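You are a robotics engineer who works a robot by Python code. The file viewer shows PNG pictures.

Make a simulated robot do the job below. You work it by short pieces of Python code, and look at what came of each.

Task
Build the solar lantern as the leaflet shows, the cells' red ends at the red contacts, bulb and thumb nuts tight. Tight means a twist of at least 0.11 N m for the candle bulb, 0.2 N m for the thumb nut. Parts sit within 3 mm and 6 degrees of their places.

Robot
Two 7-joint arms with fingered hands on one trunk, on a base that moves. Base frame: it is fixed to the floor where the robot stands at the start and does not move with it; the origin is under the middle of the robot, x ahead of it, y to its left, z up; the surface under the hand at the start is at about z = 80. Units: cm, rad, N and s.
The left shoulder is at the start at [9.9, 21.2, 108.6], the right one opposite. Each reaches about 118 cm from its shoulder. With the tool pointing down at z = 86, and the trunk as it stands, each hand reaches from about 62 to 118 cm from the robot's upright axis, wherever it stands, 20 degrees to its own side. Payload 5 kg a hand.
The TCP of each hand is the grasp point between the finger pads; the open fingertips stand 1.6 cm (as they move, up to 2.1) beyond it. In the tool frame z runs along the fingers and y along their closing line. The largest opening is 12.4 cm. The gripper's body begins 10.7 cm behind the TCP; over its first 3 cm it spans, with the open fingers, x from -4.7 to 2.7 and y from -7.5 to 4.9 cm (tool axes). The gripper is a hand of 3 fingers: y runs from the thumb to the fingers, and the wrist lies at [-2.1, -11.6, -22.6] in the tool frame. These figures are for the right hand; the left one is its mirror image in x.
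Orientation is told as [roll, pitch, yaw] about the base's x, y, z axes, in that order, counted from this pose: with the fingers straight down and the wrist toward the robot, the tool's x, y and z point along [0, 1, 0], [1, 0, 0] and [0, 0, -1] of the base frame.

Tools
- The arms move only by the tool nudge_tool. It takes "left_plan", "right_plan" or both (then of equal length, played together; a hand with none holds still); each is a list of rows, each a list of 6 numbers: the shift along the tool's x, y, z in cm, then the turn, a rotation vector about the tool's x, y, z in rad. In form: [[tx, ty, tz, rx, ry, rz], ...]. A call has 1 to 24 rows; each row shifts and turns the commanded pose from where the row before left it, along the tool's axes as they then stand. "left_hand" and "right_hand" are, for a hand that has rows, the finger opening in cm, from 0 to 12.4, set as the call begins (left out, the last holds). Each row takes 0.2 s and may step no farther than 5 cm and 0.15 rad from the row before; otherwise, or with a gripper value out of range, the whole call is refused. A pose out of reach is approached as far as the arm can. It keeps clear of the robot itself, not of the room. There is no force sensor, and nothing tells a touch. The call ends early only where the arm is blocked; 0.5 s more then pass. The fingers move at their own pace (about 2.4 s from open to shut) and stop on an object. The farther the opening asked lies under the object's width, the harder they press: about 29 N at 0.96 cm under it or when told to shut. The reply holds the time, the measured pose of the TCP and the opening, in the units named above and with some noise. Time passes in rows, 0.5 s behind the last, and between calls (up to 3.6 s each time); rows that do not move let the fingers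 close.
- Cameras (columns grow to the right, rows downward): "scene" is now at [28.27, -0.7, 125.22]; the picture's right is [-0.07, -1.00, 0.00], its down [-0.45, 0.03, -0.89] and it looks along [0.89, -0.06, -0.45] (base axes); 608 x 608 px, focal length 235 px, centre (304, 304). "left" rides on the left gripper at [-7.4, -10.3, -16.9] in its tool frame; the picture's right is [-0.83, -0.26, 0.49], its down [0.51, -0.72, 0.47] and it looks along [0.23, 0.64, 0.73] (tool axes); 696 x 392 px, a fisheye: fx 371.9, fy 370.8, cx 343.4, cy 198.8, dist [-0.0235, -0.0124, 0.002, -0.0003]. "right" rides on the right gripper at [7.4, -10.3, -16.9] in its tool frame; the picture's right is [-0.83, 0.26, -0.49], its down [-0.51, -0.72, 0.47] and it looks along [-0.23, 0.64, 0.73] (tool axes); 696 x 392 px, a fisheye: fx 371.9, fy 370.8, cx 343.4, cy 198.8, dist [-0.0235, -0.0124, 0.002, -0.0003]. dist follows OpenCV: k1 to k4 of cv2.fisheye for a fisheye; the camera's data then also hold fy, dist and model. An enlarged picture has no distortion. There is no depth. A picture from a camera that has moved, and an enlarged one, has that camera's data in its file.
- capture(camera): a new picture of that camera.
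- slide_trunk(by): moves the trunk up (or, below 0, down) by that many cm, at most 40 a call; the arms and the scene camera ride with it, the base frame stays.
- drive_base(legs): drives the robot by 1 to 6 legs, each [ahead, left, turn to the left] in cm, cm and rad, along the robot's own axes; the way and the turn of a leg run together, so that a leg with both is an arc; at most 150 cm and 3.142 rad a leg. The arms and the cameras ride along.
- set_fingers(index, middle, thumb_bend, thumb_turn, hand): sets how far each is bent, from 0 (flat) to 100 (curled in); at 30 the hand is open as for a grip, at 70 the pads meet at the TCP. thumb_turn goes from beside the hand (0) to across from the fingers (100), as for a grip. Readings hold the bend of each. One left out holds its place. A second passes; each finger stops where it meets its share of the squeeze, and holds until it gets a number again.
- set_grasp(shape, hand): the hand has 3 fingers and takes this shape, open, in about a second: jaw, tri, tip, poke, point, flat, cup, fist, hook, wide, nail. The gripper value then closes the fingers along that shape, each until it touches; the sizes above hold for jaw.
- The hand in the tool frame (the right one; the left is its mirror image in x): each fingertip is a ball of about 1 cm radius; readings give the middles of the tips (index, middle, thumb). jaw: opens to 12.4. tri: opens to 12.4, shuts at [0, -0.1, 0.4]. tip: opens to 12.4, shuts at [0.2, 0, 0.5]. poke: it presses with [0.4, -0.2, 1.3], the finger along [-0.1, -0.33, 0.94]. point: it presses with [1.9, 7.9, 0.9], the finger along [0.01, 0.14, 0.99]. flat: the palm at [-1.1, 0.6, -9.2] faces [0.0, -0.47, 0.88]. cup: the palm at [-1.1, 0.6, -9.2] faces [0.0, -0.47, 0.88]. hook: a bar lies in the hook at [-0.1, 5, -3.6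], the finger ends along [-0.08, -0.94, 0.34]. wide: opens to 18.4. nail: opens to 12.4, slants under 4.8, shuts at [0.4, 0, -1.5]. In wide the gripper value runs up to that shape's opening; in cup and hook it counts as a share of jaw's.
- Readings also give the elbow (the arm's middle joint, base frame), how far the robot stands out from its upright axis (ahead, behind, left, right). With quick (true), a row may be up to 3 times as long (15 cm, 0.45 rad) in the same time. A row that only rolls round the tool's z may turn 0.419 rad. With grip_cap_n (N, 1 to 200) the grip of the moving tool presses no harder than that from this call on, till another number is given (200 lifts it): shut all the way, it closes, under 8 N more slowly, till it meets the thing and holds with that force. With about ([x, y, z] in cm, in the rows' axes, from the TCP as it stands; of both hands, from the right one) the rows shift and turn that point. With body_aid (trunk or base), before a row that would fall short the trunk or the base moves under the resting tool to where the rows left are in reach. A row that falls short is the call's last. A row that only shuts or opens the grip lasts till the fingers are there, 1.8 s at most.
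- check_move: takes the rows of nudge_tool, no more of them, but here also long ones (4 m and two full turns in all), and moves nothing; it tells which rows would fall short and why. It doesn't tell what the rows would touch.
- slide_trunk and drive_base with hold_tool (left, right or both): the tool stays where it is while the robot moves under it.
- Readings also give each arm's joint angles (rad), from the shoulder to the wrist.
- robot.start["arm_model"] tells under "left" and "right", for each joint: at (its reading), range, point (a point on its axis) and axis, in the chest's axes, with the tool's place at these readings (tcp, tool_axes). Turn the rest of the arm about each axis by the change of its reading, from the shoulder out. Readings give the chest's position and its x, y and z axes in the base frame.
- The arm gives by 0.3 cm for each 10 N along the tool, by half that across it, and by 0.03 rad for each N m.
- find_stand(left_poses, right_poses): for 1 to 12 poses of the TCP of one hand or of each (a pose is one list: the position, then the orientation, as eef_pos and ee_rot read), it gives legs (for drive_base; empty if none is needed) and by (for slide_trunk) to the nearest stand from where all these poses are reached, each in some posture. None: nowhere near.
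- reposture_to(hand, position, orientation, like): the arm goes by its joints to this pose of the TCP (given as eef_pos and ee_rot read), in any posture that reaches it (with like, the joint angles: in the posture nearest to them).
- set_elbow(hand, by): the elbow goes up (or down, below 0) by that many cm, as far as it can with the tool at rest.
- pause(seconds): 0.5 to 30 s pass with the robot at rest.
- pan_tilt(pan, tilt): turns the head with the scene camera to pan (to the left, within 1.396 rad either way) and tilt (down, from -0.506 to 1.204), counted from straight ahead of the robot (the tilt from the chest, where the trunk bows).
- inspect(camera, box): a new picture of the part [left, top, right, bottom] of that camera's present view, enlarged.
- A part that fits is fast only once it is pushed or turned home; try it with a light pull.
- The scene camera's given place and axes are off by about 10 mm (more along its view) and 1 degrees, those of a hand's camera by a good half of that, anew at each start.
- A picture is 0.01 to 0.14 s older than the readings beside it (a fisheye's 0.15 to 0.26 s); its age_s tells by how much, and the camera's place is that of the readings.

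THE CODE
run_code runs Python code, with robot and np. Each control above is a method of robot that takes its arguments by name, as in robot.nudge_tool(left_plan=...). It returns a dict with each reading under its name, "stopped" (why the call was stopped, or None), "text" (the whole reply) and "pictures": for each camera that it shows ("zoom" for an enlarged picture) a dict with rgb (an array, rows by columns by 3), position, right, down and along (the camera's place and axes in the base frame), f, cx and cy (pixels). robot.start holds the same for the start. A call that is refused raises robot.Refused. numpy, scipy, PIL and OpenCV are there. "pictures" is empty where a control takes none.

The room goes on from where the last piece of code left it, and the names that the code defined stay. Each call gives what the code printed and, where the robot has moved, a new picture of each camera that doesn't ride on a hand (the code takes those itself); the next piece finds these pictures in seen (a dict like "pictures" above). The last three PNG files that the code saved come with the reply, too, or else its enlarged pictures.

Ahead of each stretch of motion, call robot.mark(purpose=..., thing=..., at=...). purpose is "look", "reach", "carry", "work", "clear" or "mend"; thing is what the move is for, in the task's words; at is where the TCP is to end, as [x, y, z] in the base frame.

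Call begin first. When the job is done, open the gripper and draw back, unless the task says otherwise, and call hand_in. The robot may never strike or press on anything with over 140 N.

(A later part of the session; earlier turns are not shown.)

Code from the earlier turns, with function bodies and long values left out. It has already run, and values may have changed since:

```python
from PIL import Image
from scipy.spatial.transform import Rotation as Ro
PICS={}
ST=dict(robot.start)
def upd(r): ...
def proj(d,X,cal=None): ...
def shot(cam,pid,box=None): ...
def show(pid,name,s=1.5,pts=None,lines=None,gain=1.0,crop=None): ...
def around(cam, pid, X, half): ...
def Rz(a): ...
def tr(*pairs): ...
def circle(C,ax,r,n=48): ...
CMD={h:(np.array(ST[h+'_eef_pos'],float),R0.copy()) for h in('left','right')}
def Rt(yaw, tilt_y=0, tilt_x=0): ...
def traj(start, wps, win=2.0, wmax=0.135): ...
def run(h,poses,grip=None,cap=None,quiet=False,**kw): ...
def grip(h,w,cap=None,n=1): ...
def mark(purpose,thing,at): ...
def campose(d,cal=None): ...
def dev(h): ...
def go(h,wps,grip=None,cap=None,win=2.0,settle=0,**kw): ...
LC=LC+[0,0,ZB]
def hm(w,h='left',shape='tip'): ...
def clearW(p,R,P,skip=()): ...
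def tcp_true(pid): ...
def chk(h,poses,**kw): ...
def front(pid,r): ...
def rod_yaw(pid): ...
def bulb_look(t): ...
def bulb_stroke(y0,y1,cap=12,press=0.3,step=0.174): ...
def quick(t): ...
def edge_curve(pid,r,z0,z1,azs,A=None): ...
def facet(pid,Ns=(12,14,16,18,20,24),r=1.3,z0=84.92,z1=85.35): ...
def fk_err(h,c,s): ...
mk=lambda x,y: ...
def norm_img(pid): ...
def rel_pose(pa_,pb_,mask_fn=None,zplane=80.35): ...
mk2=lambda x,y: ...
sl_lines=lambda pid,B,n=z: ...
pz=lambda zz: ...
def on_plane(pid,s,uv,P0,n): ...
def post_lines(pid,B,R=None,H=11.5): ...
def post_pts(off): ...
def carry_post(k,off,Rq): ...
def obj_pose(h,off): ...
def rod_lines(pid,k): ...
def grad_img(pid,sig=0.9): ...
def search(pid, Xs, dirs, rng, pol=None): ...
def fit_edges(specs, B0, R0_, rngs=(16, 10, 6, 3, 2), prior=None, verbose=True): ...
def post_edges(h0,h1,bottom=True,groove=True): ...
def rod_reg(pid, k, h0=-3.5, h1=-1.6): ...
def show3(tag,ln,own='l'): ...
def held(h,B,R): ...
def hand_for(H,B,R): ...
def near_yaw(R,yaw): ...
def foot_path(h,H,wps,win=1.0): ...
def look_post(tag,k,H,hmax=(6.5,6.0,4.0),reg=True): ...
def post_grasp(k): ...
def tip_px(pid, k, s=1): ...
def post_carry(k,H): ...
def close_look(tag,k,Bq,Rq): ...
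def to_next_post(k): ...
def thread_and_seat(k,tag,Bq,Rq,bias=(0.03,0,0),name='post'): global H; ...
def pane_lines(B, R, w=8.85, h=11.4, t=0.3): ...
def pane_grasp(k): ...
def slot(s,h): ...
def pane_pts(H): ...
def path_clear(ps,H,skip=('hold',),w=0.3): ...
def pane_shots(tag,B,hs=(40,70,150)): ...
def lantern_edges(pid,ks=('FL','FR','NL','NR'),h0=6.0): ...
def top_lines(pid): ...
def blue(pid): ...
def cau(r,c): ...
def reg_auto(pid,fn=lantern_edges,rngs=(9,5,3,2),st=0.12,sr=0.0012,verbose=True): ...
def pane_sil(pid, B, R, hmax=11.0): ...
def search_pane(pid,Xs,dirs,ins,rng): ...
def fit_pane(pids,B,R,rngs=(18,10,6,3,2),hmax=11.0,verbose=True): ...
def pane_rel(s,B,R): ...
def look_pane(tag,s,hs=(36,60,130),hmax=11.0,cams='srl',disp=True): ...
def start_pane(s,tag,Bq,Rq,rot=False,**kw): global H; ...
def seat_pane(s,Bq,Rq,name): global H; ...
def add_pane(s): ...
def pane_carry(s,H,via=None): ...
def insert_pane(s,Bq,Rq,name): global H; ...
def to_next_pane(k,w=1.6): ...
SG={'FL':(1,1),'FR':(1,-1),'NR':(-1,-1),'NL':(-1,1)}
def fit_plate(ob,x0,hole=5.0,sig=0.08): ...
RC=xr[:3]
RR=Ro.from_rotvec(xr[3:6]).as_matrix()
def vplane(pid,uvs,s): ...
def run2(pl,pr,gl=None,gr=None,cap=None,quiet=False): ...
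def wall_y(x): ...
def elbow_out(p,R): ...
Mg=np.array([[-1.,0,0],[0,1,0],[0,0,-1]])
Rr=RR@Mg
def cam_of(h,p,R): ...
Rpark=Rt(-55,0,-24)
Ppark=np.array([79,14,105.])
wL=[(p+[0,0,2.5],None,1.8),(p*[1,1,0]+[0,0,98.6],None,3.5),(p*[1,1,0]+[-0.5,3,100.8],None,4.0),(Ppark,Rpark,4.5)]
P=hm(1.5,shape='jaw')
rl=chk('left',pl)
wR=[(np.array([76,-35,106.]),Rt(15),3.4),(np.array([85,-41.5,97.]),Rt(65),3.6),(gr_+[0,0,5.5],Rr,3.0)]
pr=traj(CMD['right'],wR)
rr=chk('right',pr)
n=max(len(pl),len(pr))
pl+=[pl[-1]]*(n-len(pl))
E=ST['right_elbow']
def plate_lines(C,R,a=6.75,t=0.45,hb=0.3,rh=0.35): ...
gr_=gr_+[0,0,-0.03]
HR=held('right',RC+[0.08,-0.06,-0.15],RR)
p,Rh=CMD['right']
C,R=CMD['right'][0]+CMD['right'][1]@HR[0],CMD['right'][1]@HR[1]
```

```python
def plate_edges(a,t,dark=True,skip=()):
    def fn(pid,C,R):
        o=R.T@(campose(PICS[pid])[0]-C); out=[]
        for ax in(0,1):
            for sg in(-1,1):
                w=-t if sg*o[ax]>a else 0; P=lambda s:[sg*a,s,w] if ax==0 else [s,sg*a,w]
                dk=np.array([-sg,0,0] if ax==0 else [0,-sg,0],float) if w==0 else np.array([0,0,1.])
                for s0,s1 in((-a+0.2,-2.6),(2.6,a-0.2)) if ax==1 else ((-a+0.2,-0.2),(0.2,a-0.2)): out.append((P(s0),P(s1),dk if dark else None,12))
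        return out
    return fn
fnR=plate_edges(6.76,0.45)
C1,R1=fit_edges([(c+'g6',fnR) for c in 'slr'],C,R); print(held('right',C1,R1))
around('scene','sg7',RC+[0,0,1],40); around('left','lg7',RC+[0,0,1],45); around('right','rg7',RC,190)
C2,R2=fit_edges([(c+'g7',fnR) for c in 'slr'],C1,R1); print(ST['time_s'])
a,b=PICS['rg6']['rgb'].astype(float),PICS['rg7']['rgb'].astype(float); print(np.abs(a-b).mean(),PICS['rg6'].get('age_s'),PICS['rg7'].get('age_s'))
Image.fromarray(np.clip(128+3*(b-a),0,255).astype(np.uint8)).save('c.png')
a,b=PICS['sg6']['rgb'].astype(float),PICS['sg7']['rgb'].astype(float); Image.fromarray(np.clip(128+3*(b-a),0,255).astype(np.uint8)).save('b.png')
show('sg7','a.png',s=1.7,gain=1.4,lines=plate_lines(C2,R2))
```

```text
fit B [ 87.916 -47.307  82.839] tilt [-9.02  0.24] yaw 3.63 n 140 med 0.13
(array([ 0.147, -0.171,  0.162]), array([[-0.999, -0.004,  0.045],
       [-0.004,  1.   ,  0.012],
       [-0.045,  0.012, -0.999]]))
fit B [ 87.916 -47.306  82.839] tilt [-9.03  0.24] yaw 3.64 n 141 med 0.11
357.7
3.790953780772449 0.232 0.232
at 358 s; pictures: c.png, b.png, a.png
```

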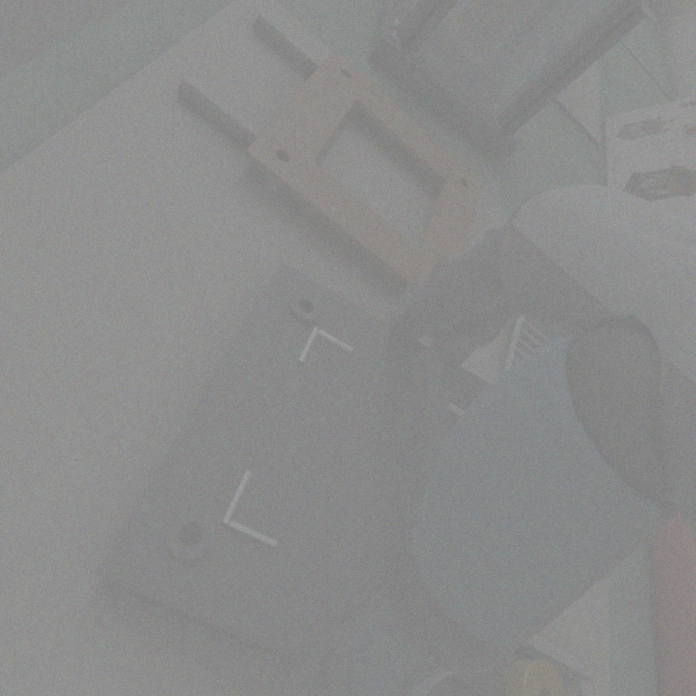

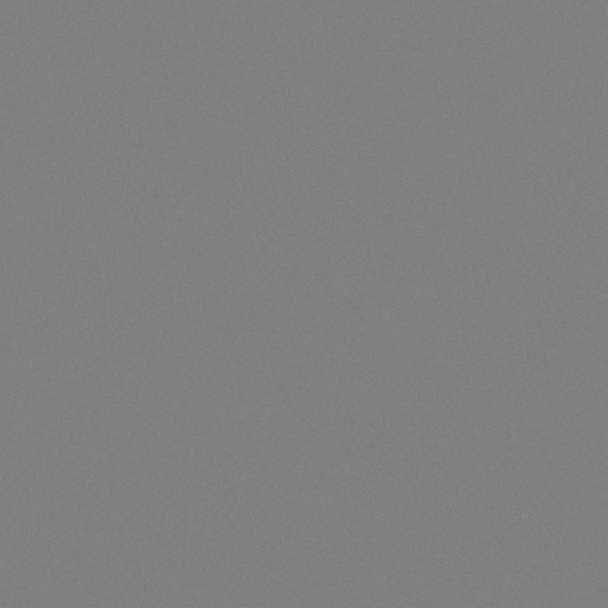

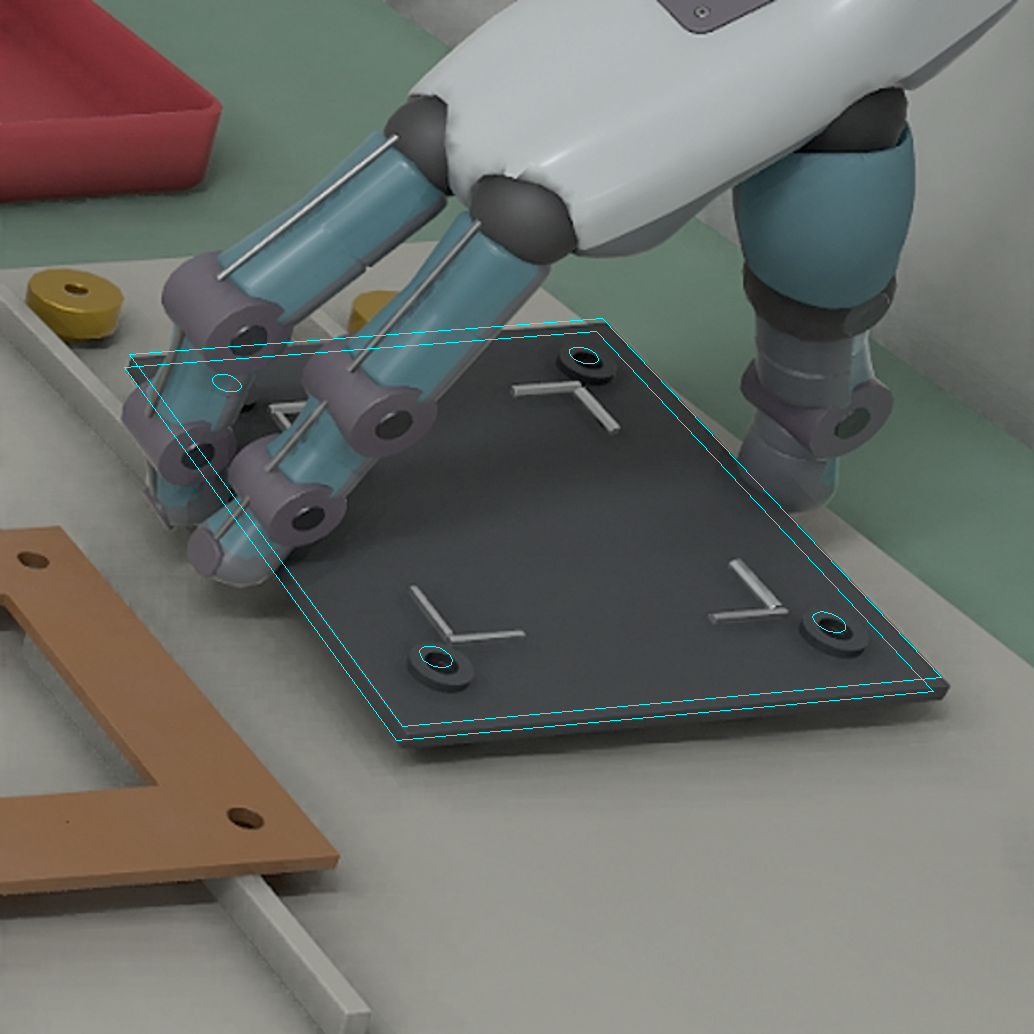

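```python
shot('right','rA',[130,30,490,390]); upd(robot.pause(seconds=2)); shot('right','rB',[130,30,490,390])
a,b=PICS['rA']['rgb'].astype(float),PICS['rB']['rgb'].astype(float)
Image.fromarray(np.clip(128+3*(b-a),0,255).astype(np.uint8)).resize((1044,1044)).save('c.png'); print(ST['right_fingertips'],ST['right_width'])
import cv2
def track(pa,pb,uvs,h=14):
    A=cv2.cvtColor(PICS[pa]['rgb'],cv2.COLOR_RGB2GRAY); B=cv2.cvtColor(PICS[pb]['rgb'],cv2.COLOR_RGB2GRAY)
    p1,st,er=cv2.calcOpticalFlowPyrLK(A,B,np.array(uvs,np.float32).reshape(-1,1,2),None,winSize=(2*h+1,2*h+1),maxLevel=2); return p1.reshape(-1,2)-uvs
uv=proj('rA',np.array([C1+R1@[-4.1,4.1,0.2],C1+R1@[-4.1,-4.1,0.2]])); print(uv,track('rA','rB',uv))
```

```text
[[0.86, 7.38, 0.29], [-1.53, 7.49, 0.39], [-0.02, -7.64, -0.06]] 13.04
[[373.543 319.432]
 [286.756 512.599]] [[-0.656  0.049]
 [ 0.777 -0.677]]
at 360 s; pictures: scene, c.png
```

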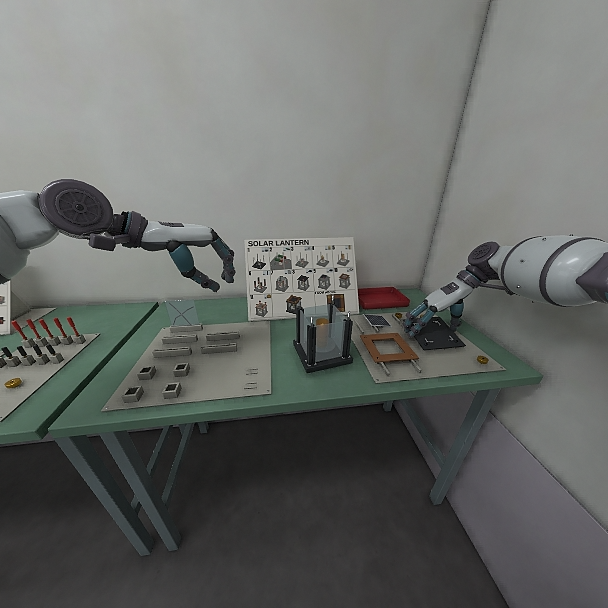

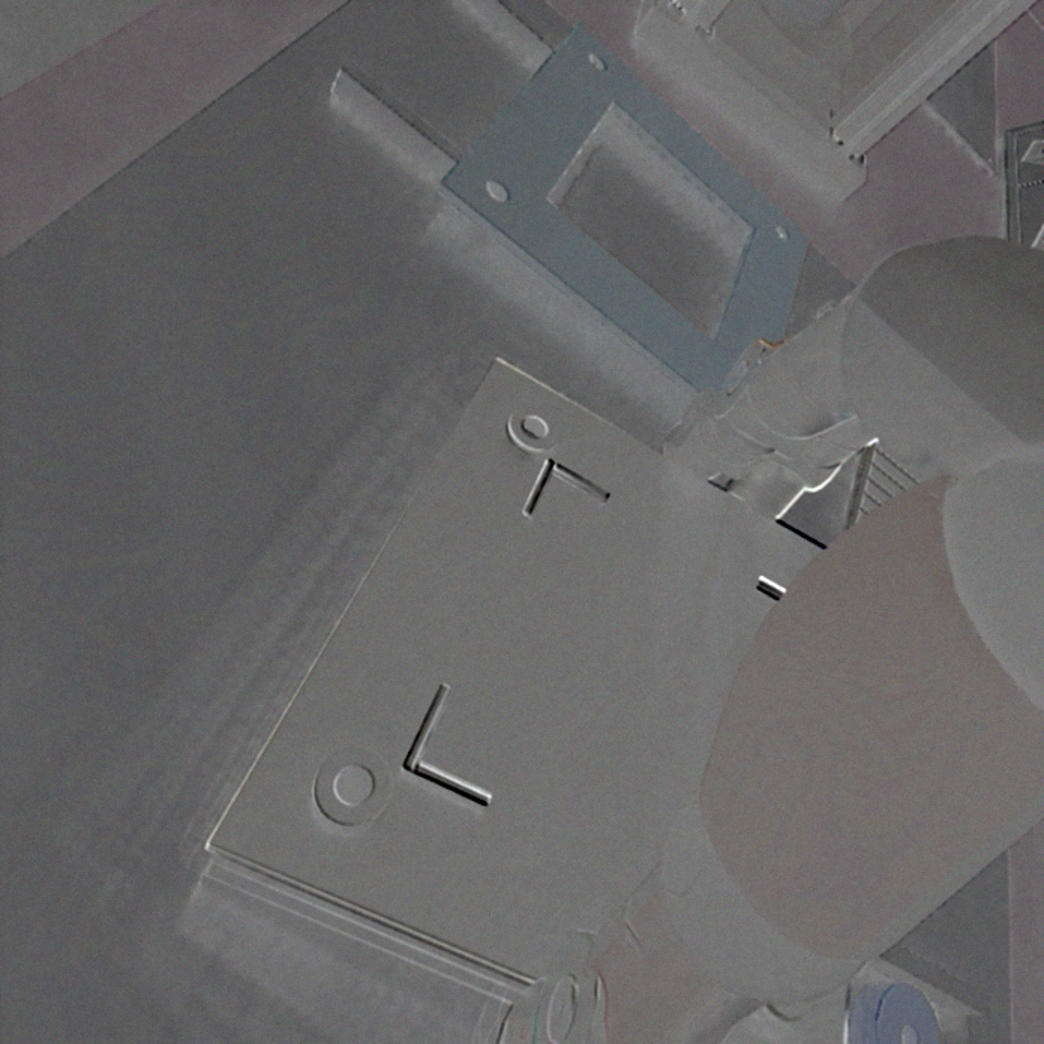

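```python
around('scene','sg8',RC+[0,0,1],40); around('left','lg8',RC+[0,0,1],45); around('right','rg8',RC,190)
pts=np.array([C1+R1@[u*4.1,v*4.1,0.2] for u,v in((-1,1),(-1,-1),(1,-1))])
for c in 'sl':
    uv=proj(c+'g7',pts); d=track(c+'g7',c+'g8',uv); st=proj(c+'g7',np.array([[77.67,-35.7,81.9],[101.26,-42.16,81.85]])); print(c,d,'static',track(c+'g7',c+'g8',st),'px/cm z',(proj(c+'g7',pts+[0,0,1])-uv)[0])
a,b=PICS['sg7']['rgb'].astype(float),PICS['sg8']['rgb'].astype(float); Image.fromarray(np.clip(128+3*(b-a),0,255).astype(np.uint8)).resize((1034,1034)).save('b.png')
around('scene','sg9',RC+[0.5,7.3,1.2],12); show('sg9','a.png',s=1.7,gain=1.8)
```

```text
s [[-2.46   3.768]
 [-3.039  2.455]
 [-2.145 -1.613]] static [[ 0.022 -0.028]
 [ 0.119 -0.087]] px/cm z [  6.015 -20.548]
l [[1.772 4.727]
 [0.212 4.309]
 [1.976 0.197]] static [[-0.462 -0.275]
 [ 0.     0.   ]] px/cm z [-11.063 -25.432]
at 360 s; pictures: b.png, a.png
```

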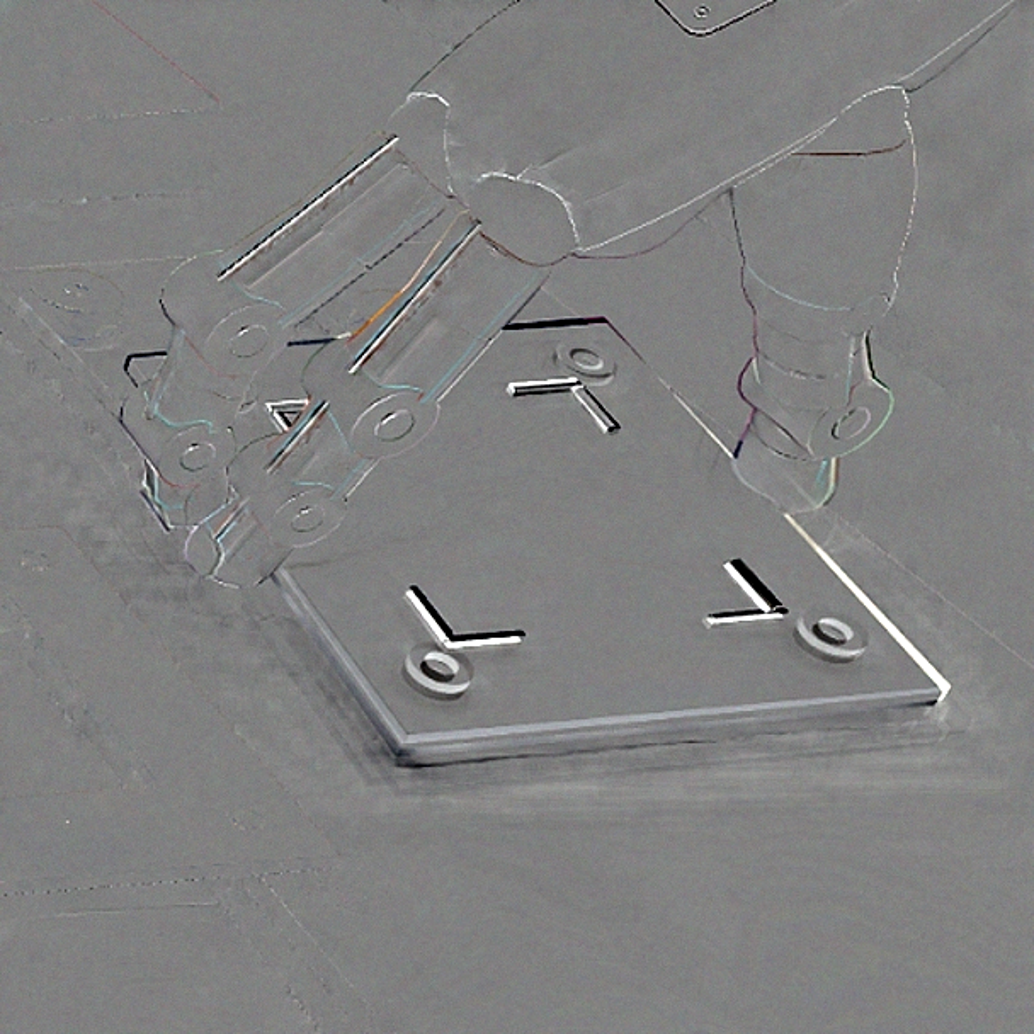

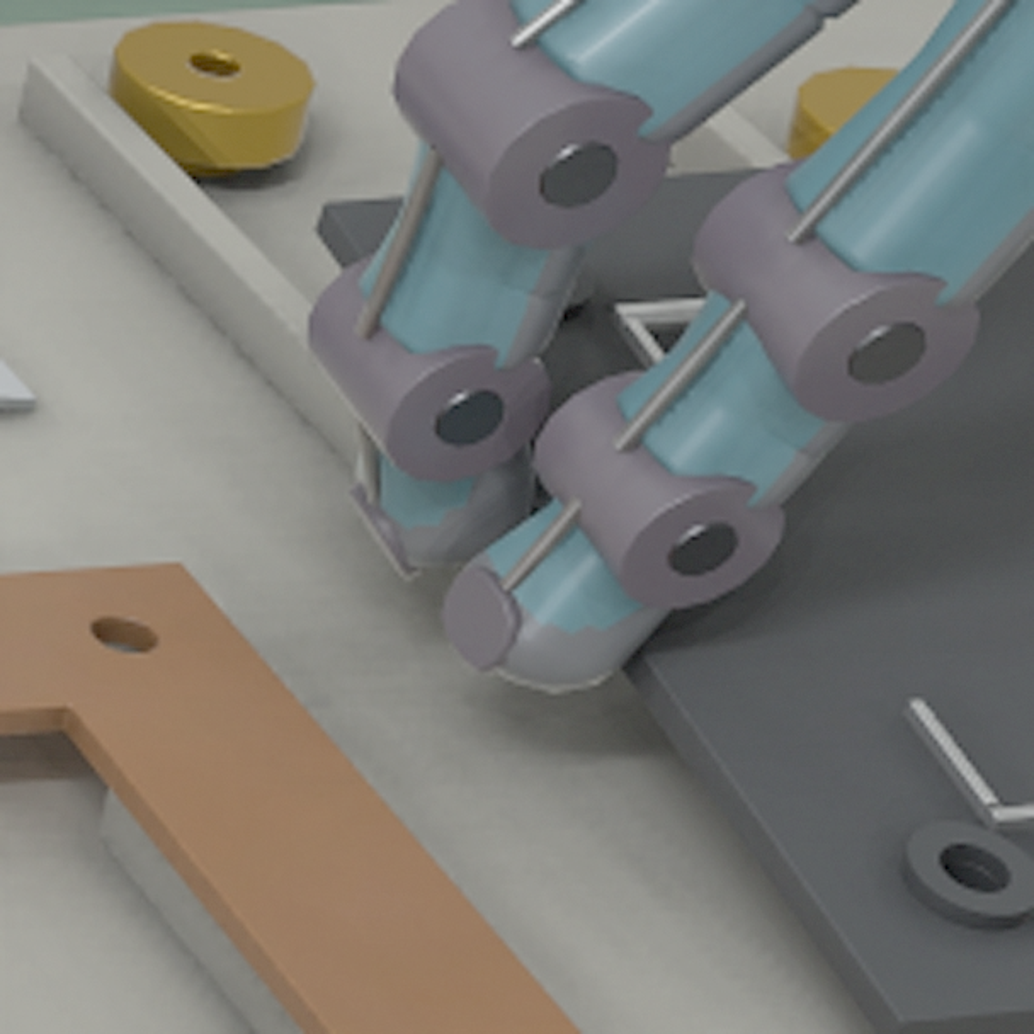

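```python
p,Rh=CMD['right']
def tool(X): return Rh.T@(np.array(X)-p)
for nm,a,b in(('iDIP',(308,518),(475,638)),('iPIP',(393,424),(457,494)),('mDIP',(197,456),(344,702)),('mPIP',(248,339),(303,552))):
    X,res=tr(('sg6',1.7,a),('lg6',1.5,b)); print(nm,tool(X),res)
# thumb joint cap, on the plane x_tool=+1.5
for nm,uv,xx in(('tIP',(852,423),1.55),('tMP',(868,320),2.0)):
    print(nm,tool(on_plane('sg6',1.7,uv,p+Rh@[xx,0,0],Rh[:,0])))
print(ST['right_fingertips'])
C3,R3=fit_edges([('rg8',fnR)],C1,R1); print(held('right',C3,R3))
print(Rh.T@(tcp_true('rg8')[0]-p))
tips=[p+Rh@np.array(t) for t in ST['right_fingertips']]
show('sg9','a.png',s=1.7,gain=1.8,pts=tips)
around('scene','sg10',tips[2],12); show('sg10','b.png',s=1.7,gain=1.8,pts=tips)
around('right','rg10',tips[0],50); show('rg10','c.png',s=1.5,gain=1.8,pts=tips)
```

```text
iDIP [ 1.708  6.597 -1.456] [0.052 0.052]
iPIP [ 1.917  5.448 -4.322] [0.006 0.006]
mDIP [-0.763  8.143 -1.536] [0.066 0.066]
mPIP [-0.681  7.882 -5.117] [0.036 0.036]
tIP [ 1.55  -7.169 -2.978]
tMP [ 2.    -5.792 -6.513]
[[0.86, 7.38, 0.29], [-1.53, 7.49, 0.39], [-0.02, -7.64, -0.06]]
fit B [ 87.497 -47.55   83.194] tilt [-9.81 -0.51] yaw 3.91 n 55 med 0.02
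(array([ 0.539, -0.387, -0.239]), array([[-0.998,  0.001,  0.06 ],
       [ 0.001,  1.   ,  0.   ],
       [-0.06 ,  0.   , -0.998]]))
[ 0.004 -0.033 -0.046]
at 360 s; pictures: a.png, b.png, c.png
```

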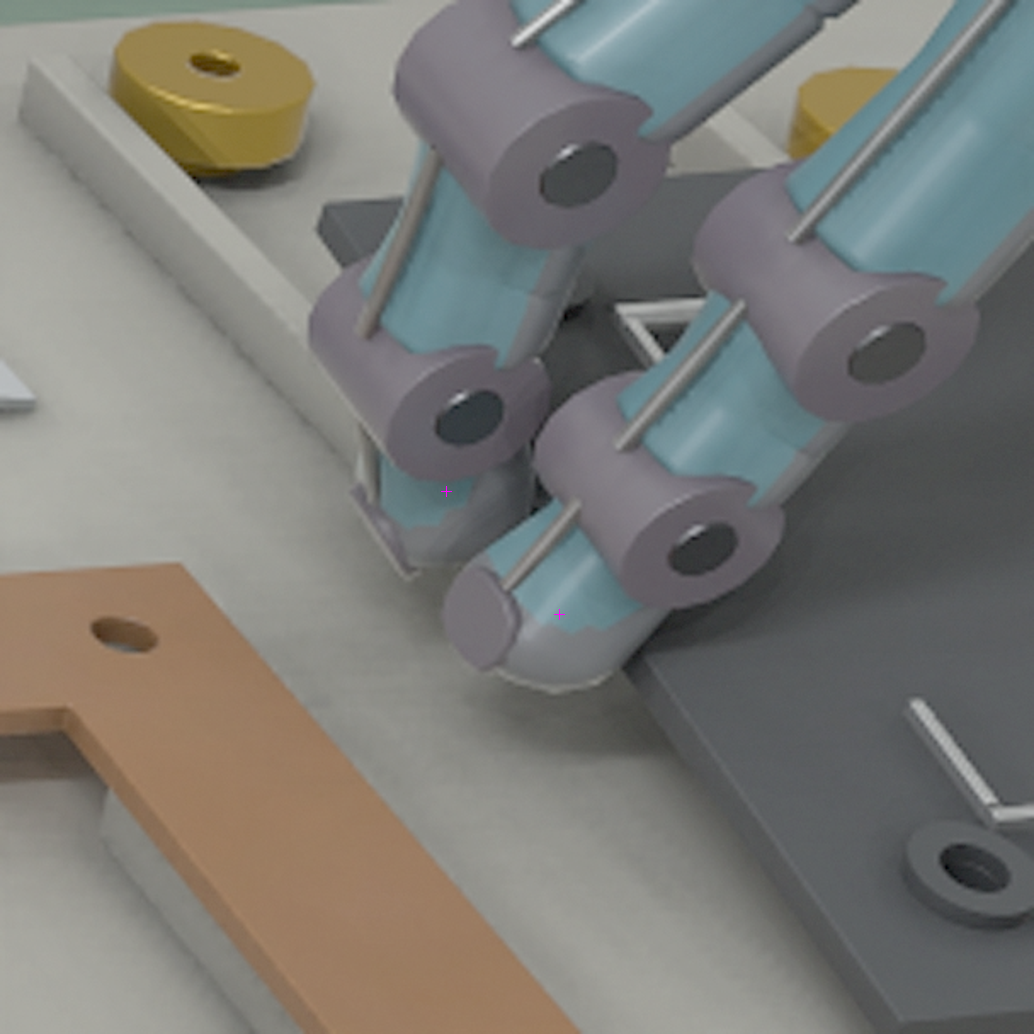

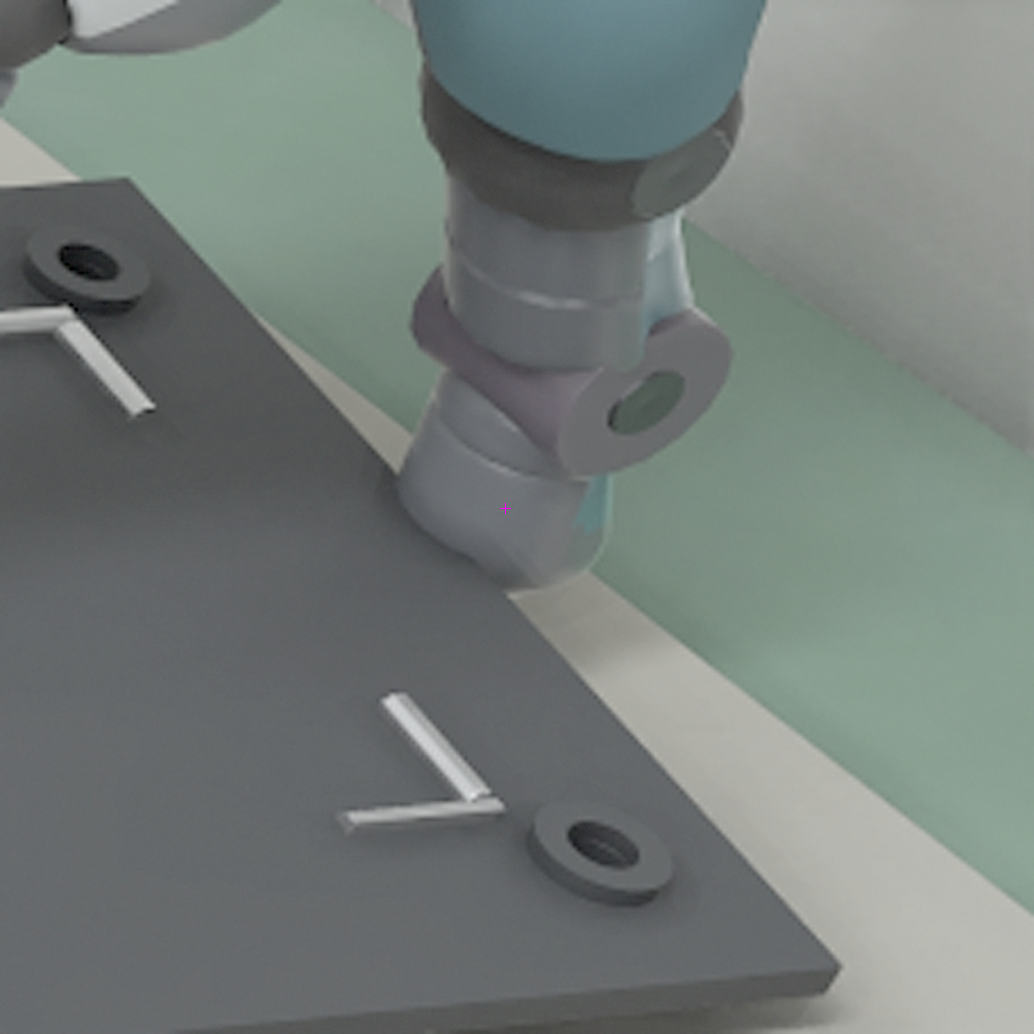

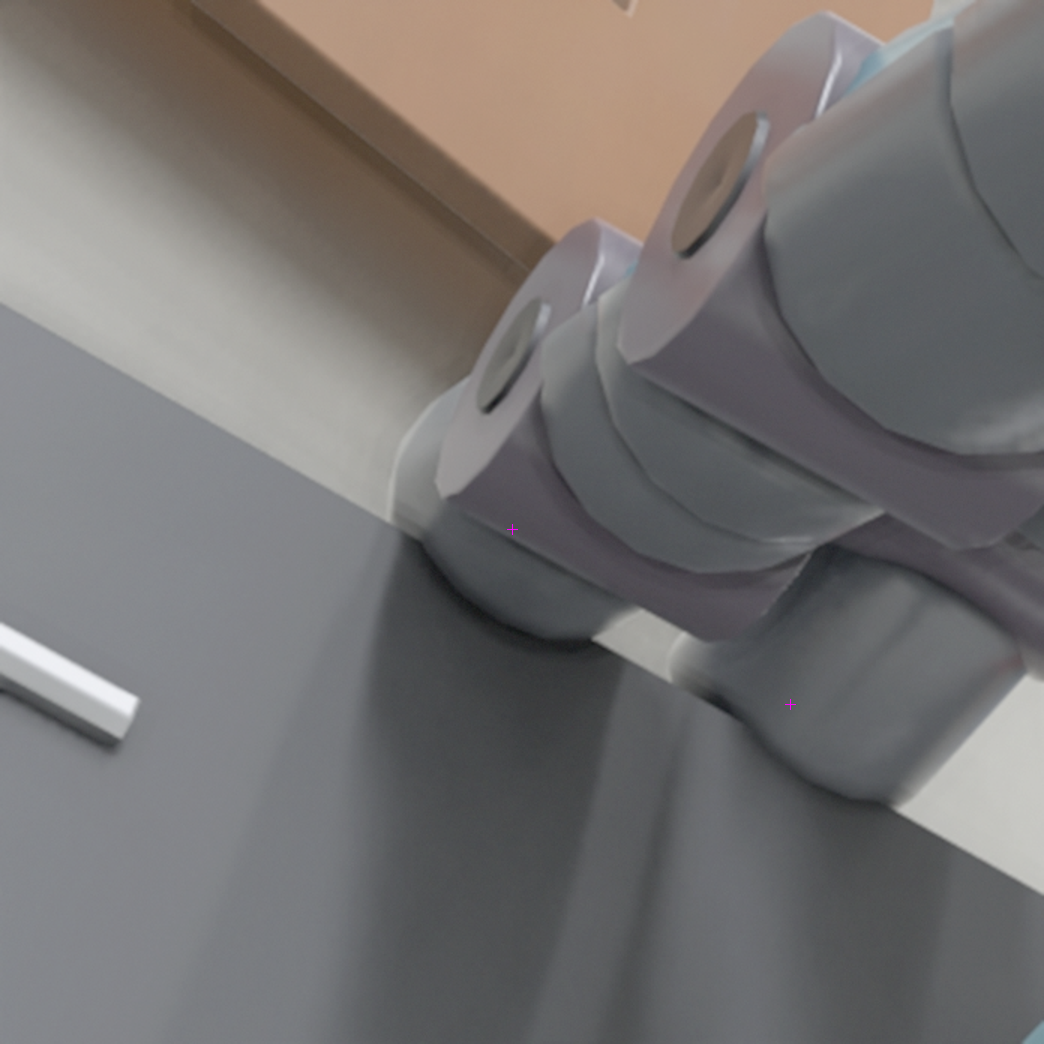

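```python
shot('right','rA',[130,30,490,390]); t0=ST['time_s']
p,Rh=CMD['right']
run('right',[(p+[0,0,dz],Rh) for dz in(0.05,0.15,0.3,0.5,0.7,0.8,0.8)],cap=8); print(ST['right_fingertips'],ST['right_bend'])
shot('right','rB',[130,30,490,390]); uvm=np.array([[368,312],[278,510],[513,392],[357,284],[235,523]],float)
print(ST['time_s']-t0,track('rA','rB',uvm,10))
around('scene','sg9',RC+[0,0,1],40); around('left','lg9',RC+[0,0,1],45); around('right','rg9',RC,190)
Ca,Ra=fit_edges([(c+'g8',fnR) for c in 'slr'],C1,R1); Cb,Rb=fit_edges([(c+'g9',fnR) for c in 'slr'],C1+[0,0,0.8],R1)
show('sg9','a.png',s=1.7,gain=1.4,lines=plate_lines(Cb,Rb)); show('rB','c.png',s=1.5,gain=1.4)
```

```text
right t 361.1 pos [ 88.07 -47.11  83.86] err [0.038 0.017 0.044] rot err(deg) [ 0.048 -0.213 -0.204] w 13.24 stopped None
[[0.86, 7.38, 0.29], [-1.5, 7.53, 0.37], [-0.08, -7.73, -0.07]] [28.0, 29.0, 38.0, 97.0]
1.400000000000034 [[-4.942  7.635]
 [-2.643  4.077]
 [ 1.199 -1.692]
 [-5.905  9.744]
 [-2.339  4.8  ]]
fit B [ 87.975 -47.407  82.646] tilt [-10.87   0.28] yaw 4.04 n 158 med 0.27
fit B [ 87.88  -47.265  83.564] tilt [-16.04   0.54] yaw 4.45 n 168 med 0.26
at 361 s; pictures: scene, a.png, c.png
```

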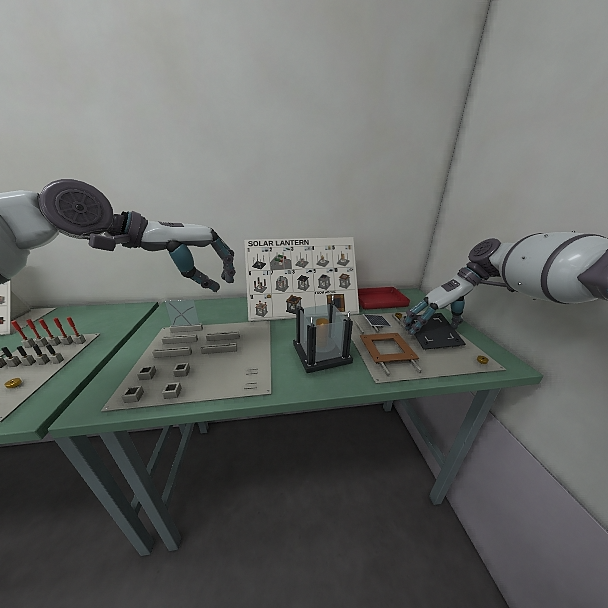

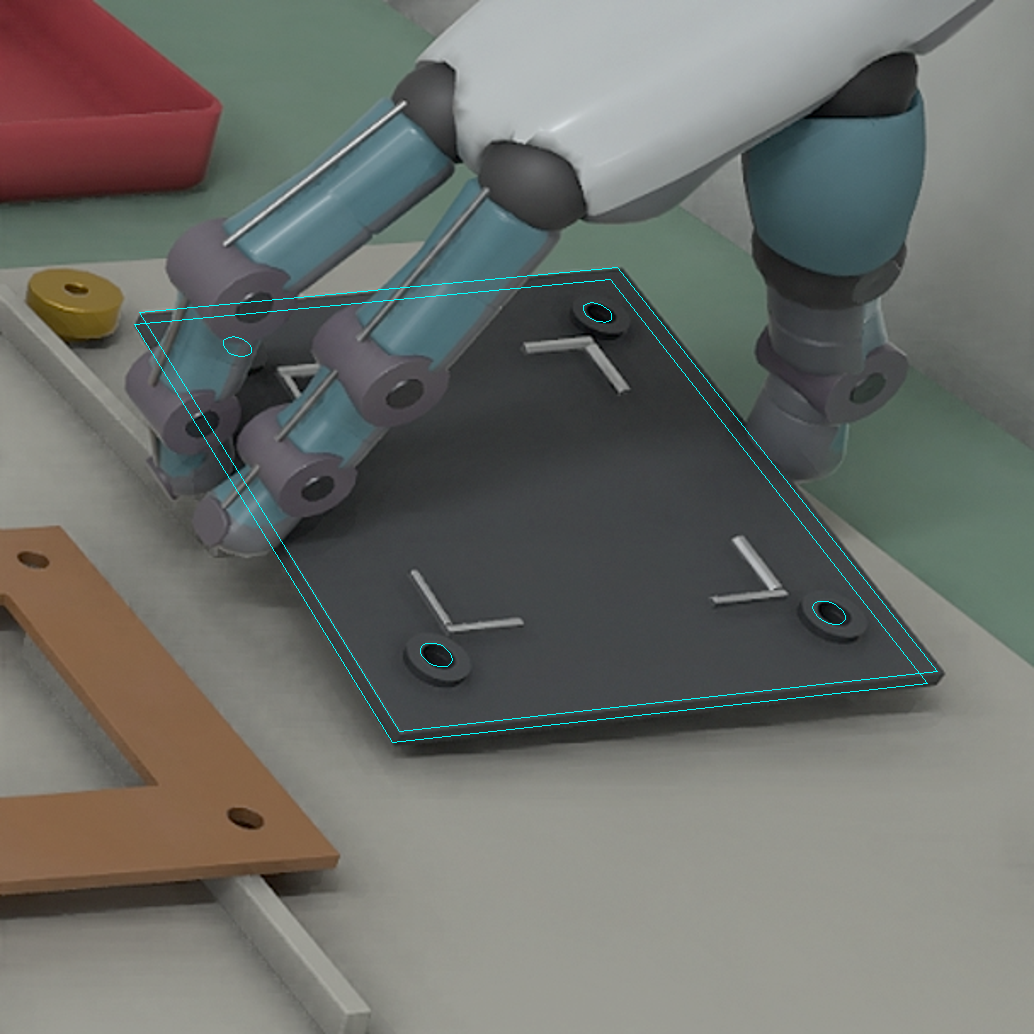

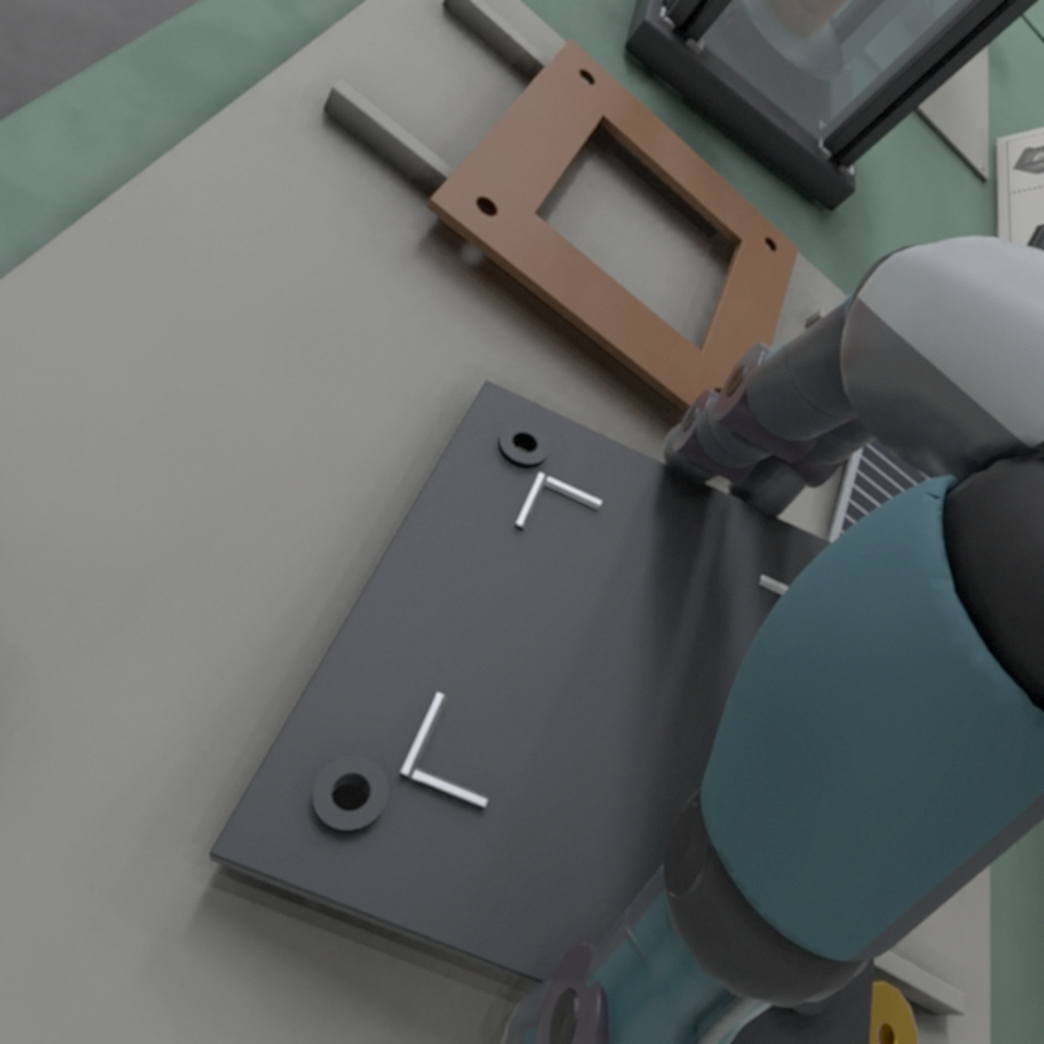

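```python
mark('mend','roof plate',gr_)
p,Rh=CMD['right']
run('right',[(gr_+[0,0,dz],Rh) for dz in(1.7,1.2,0.7,0.4,0.22,0.22)]); dev('right')
grip('right',15.0,n=1)
around('scene','sg6',RC+[0,0,1],40); around('left','lg6',RC+[0,0,1],45); around('right','rg6',RC,190)
C1,R1=fit_edges([('sg6',fnR)],RC,RR,rngs=(10,6,3,2))
show('sg6','a.png',s=1.7,gain=1.4,lines=plate_lines(RC,RR)); show('rg6','c.png',s=1.5,gain=1.4,lines=plate_lines(RC,RR)); print(ST['stands out'],ST['right_elbow'])
shot('left','l0'); around('left','lwall',[75,-58,108],70); show('lwall','b.png',s=1.5,gain=1.2)
```

```text
right t 362.4 pos [ 88.13 -47.1   82.32] err [0.098 0.027 0.384] rot err(deg) [ 0.501 -0.126 -0.09 ] w 13.25 stopped None
  dev right [ 88.179 -47.115  82.212] off [0.147 0.011 0.276] [ 0.463 -0.097 -0.117]
right t 363.9 pos [ 88.07 -47.11  81.95] err [0.038 0.017 0.014] rot err(deg) [ 0.044 -0.156 -0.146] w 15.0 stopped None
  tips [[0.79, 8.54, -0.41], [-1.5, 8.37, -0.32], [0.07, -8.51, -0.56]] bend [24.0, 25.0, 0.0, 100.0]
fit B [ 87.593 -47.26   81.917] tilt [-6.43 -0.35] yaw 3.61 n 79 med 0.05
[93.1, 29.8, 68.9, 68.6] [45.23, -54.02, 111.7]
at 364 s; pictures: scene, a.png, c.png, b.png
```

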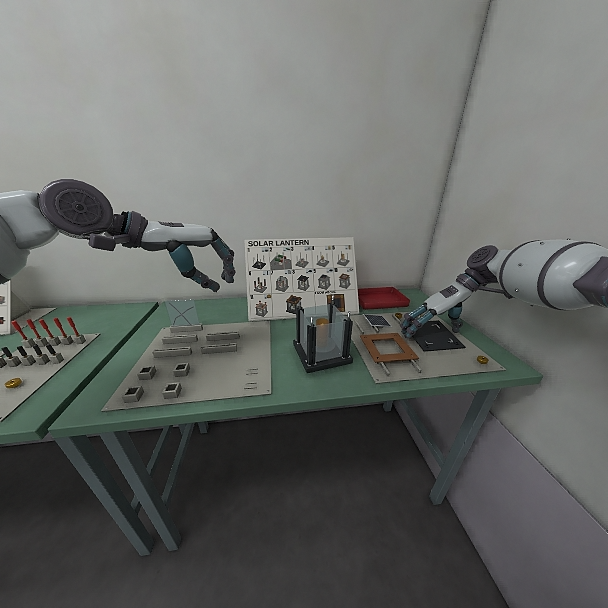

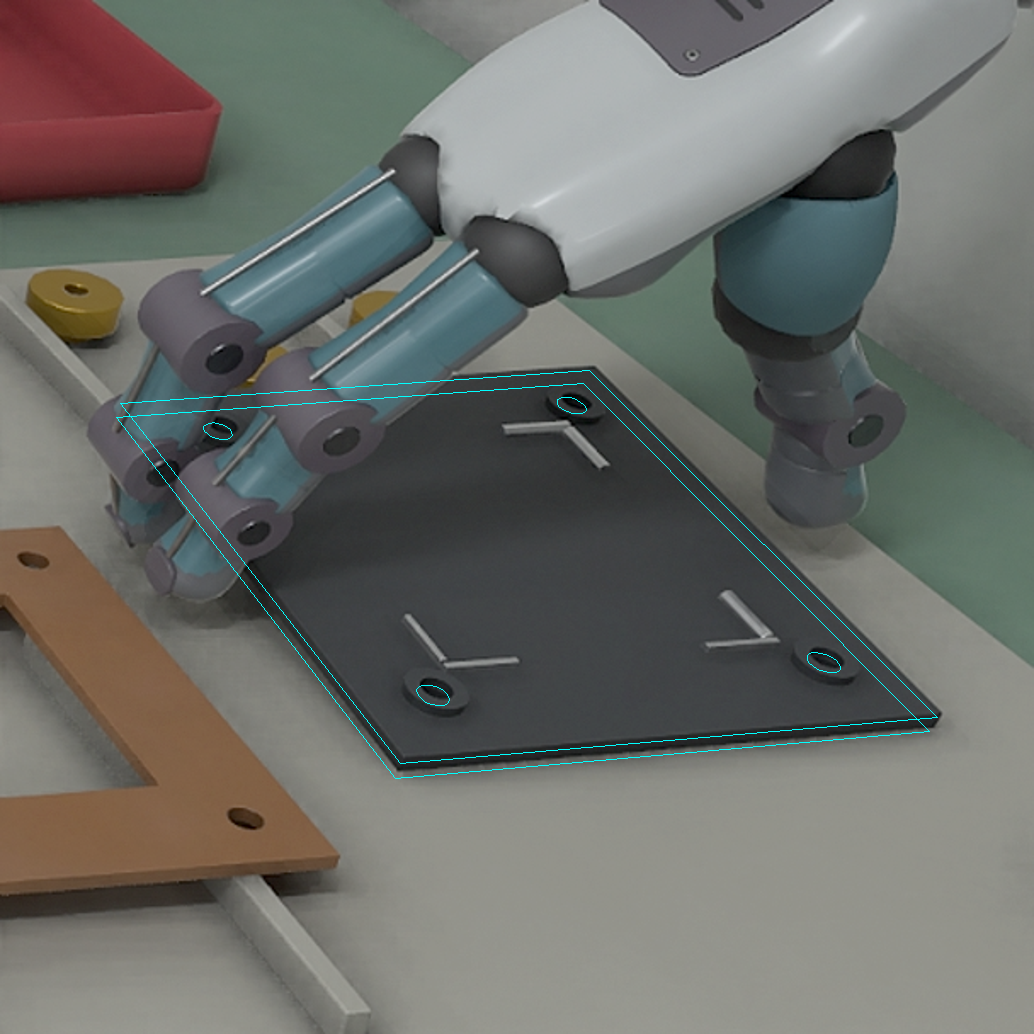

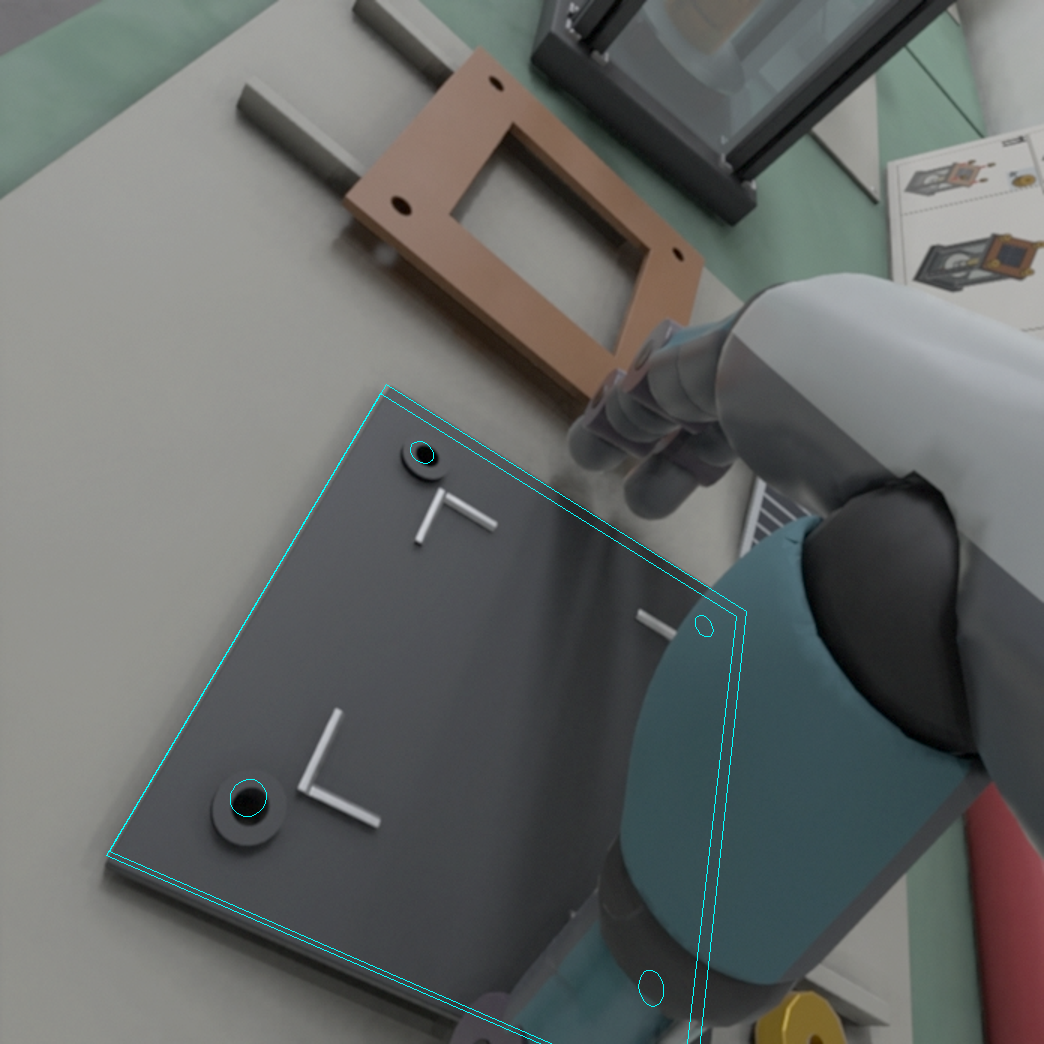

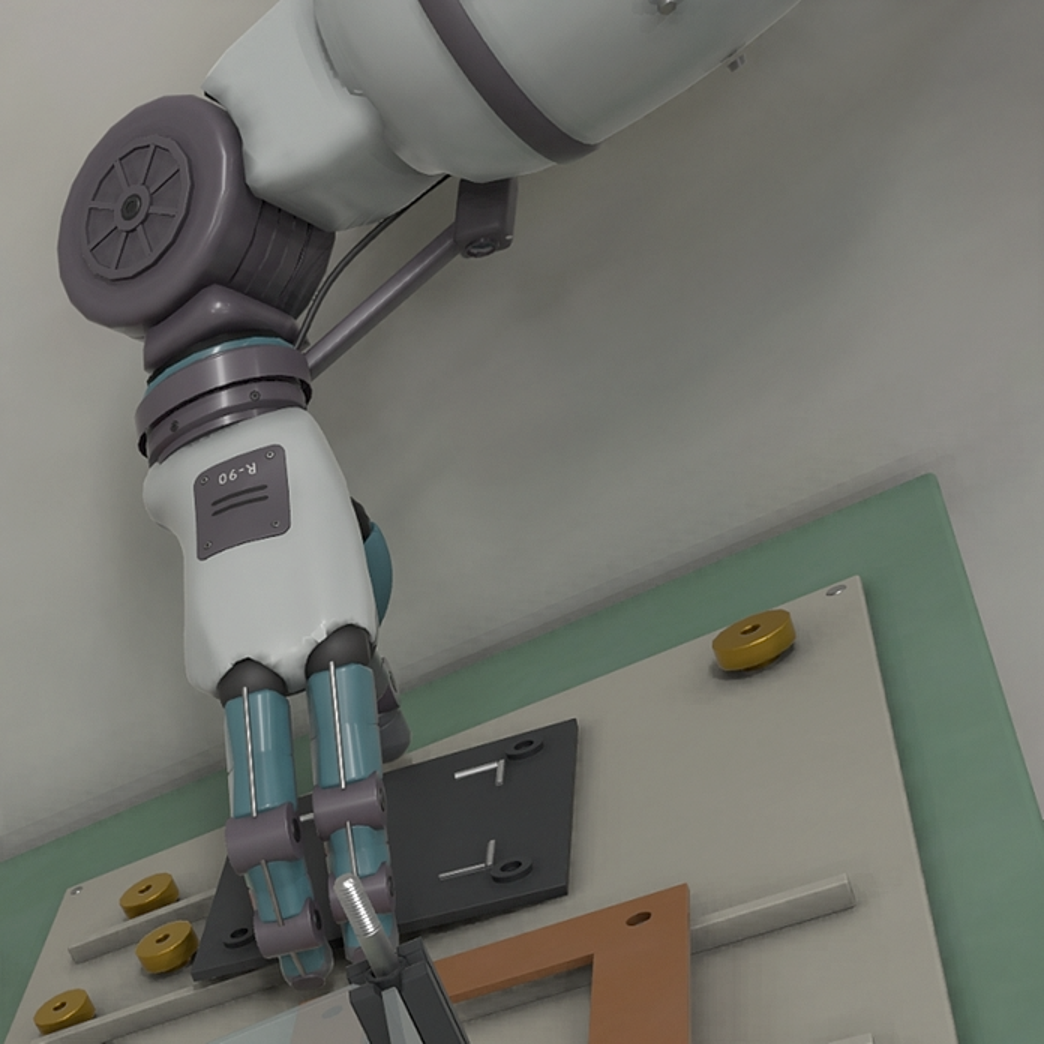

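```python
RC2=RC+[0.08,-0.08,0]
Rr2=Rz(np.radians(3.7))@Ro.from_euler('x',1.0,degrees=True).as_matrix()@Ro.from_euler('y',-1.5,degrees=True).as_matrix()@Mg
tipsT=np.array([[0.86,7.38,0.29],[-1.56,7.44,0.36],[0,-7.69,-0.06]])
g2=RC2+RR@[-2.7,0.12,0]; g2[2]=0; zz=(tipsT@Rr2.T)[:,2]; g2[2]=max(80.46+np.array([0.92,0.92,1.1])-zz); print(g2,g2[2]+zz,Rr2)
p,Rh=CMD['right']
go('right',[(0.5*(p+g2)+[0,0,0.35],None,1.0),(g2+[0,0,0.15],Rr2,1.0),(g2,None,0.3)],win=1.0); dev('right')
grip('right',12.0,cap=20,n=1); dev('right')
mark('carry','roof plate',LC+[0,0,15.5])
run('right',[(g2+[0,0,dz],Rr2) for dz in(0.3,0.8,1.3,1.5,1.5)]); print(ST['right_fingertips'],ST['right_bend'])
def roof_now(tag,C,R):
    around('scene','s'+tag,RC+[0,0,1],40); around('left','l'+tag,RC+[0,0,1],45); around('right','r'+tag,RC,190)
    return fit_edges([(c+tag,fnR) for c in 'slr'],C,R)
Ca,Ra=roof_now('g8',RC2+[0,0,1.3],RR); t0=ST['time_s']; shot('right','rA',[130,30,490,390])
show('sg8','a.png',s=1.7,gain=1.4,lines=plate_lines(Ca,Ra)); show('rA','c.png',s=1.5,gain=1.4)
```

```text
[ 84.921 -47.3    81.634] [81.451 81.445 81.56 ] [[-0.998 -0.065  0.025]
 [-0.064  0.998  0.019]
 [-0.026  0.017 -1.   ]]
right t 365.3 pos [ 85.02 -47.24  81.76] err [0.099 0.06  0.126] rot err(deg) [ 0.145  0.02  -0.079] w 14.99 stopped None
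  dev right [ 84.92  -47.116  81.694] off [-0.001  0.184  0.06 ] [ 0.24   0.193 -0.075]
right t 366.6 pos [ 84.89 -47.37  81.89] err [-0.031 -0.07   0.256] rot err(deg) [ 0.145  0.019 -0.193] w 12.77 stopped None
  tips [[0.94, 7.31, 0.3], [-1.52, 7.41, 0.43], [0.05, -7.62, -0.04]] bend [29.0, 29.0, 35.0, 97.0]
  dev right [ 84.931 -47.42   81.934] off [ 0.01  -0.119  0.3  ] [ 0.107  0.147 -0.117]
right t 367.9 pos [ 84.89 -47.38  82.99] err [-0.031 -0.08  -0.144] rot err(deg) [ 0.145  0.02  -0.079] w 11.76 stopped None
[[0.8, 6.79, 0.5], [-1.5, 6.86, 0.49], [0.0, -6.84, 0.32]] [32.0, 32.0, 16.0, 98.0]
fit B [ 87.439 -47.471  82.936] tilt [-2.21 -1.88] yaw 4.33 n 145 med 0.37
at 368 s; pictures: scene, a.png, c.png
```

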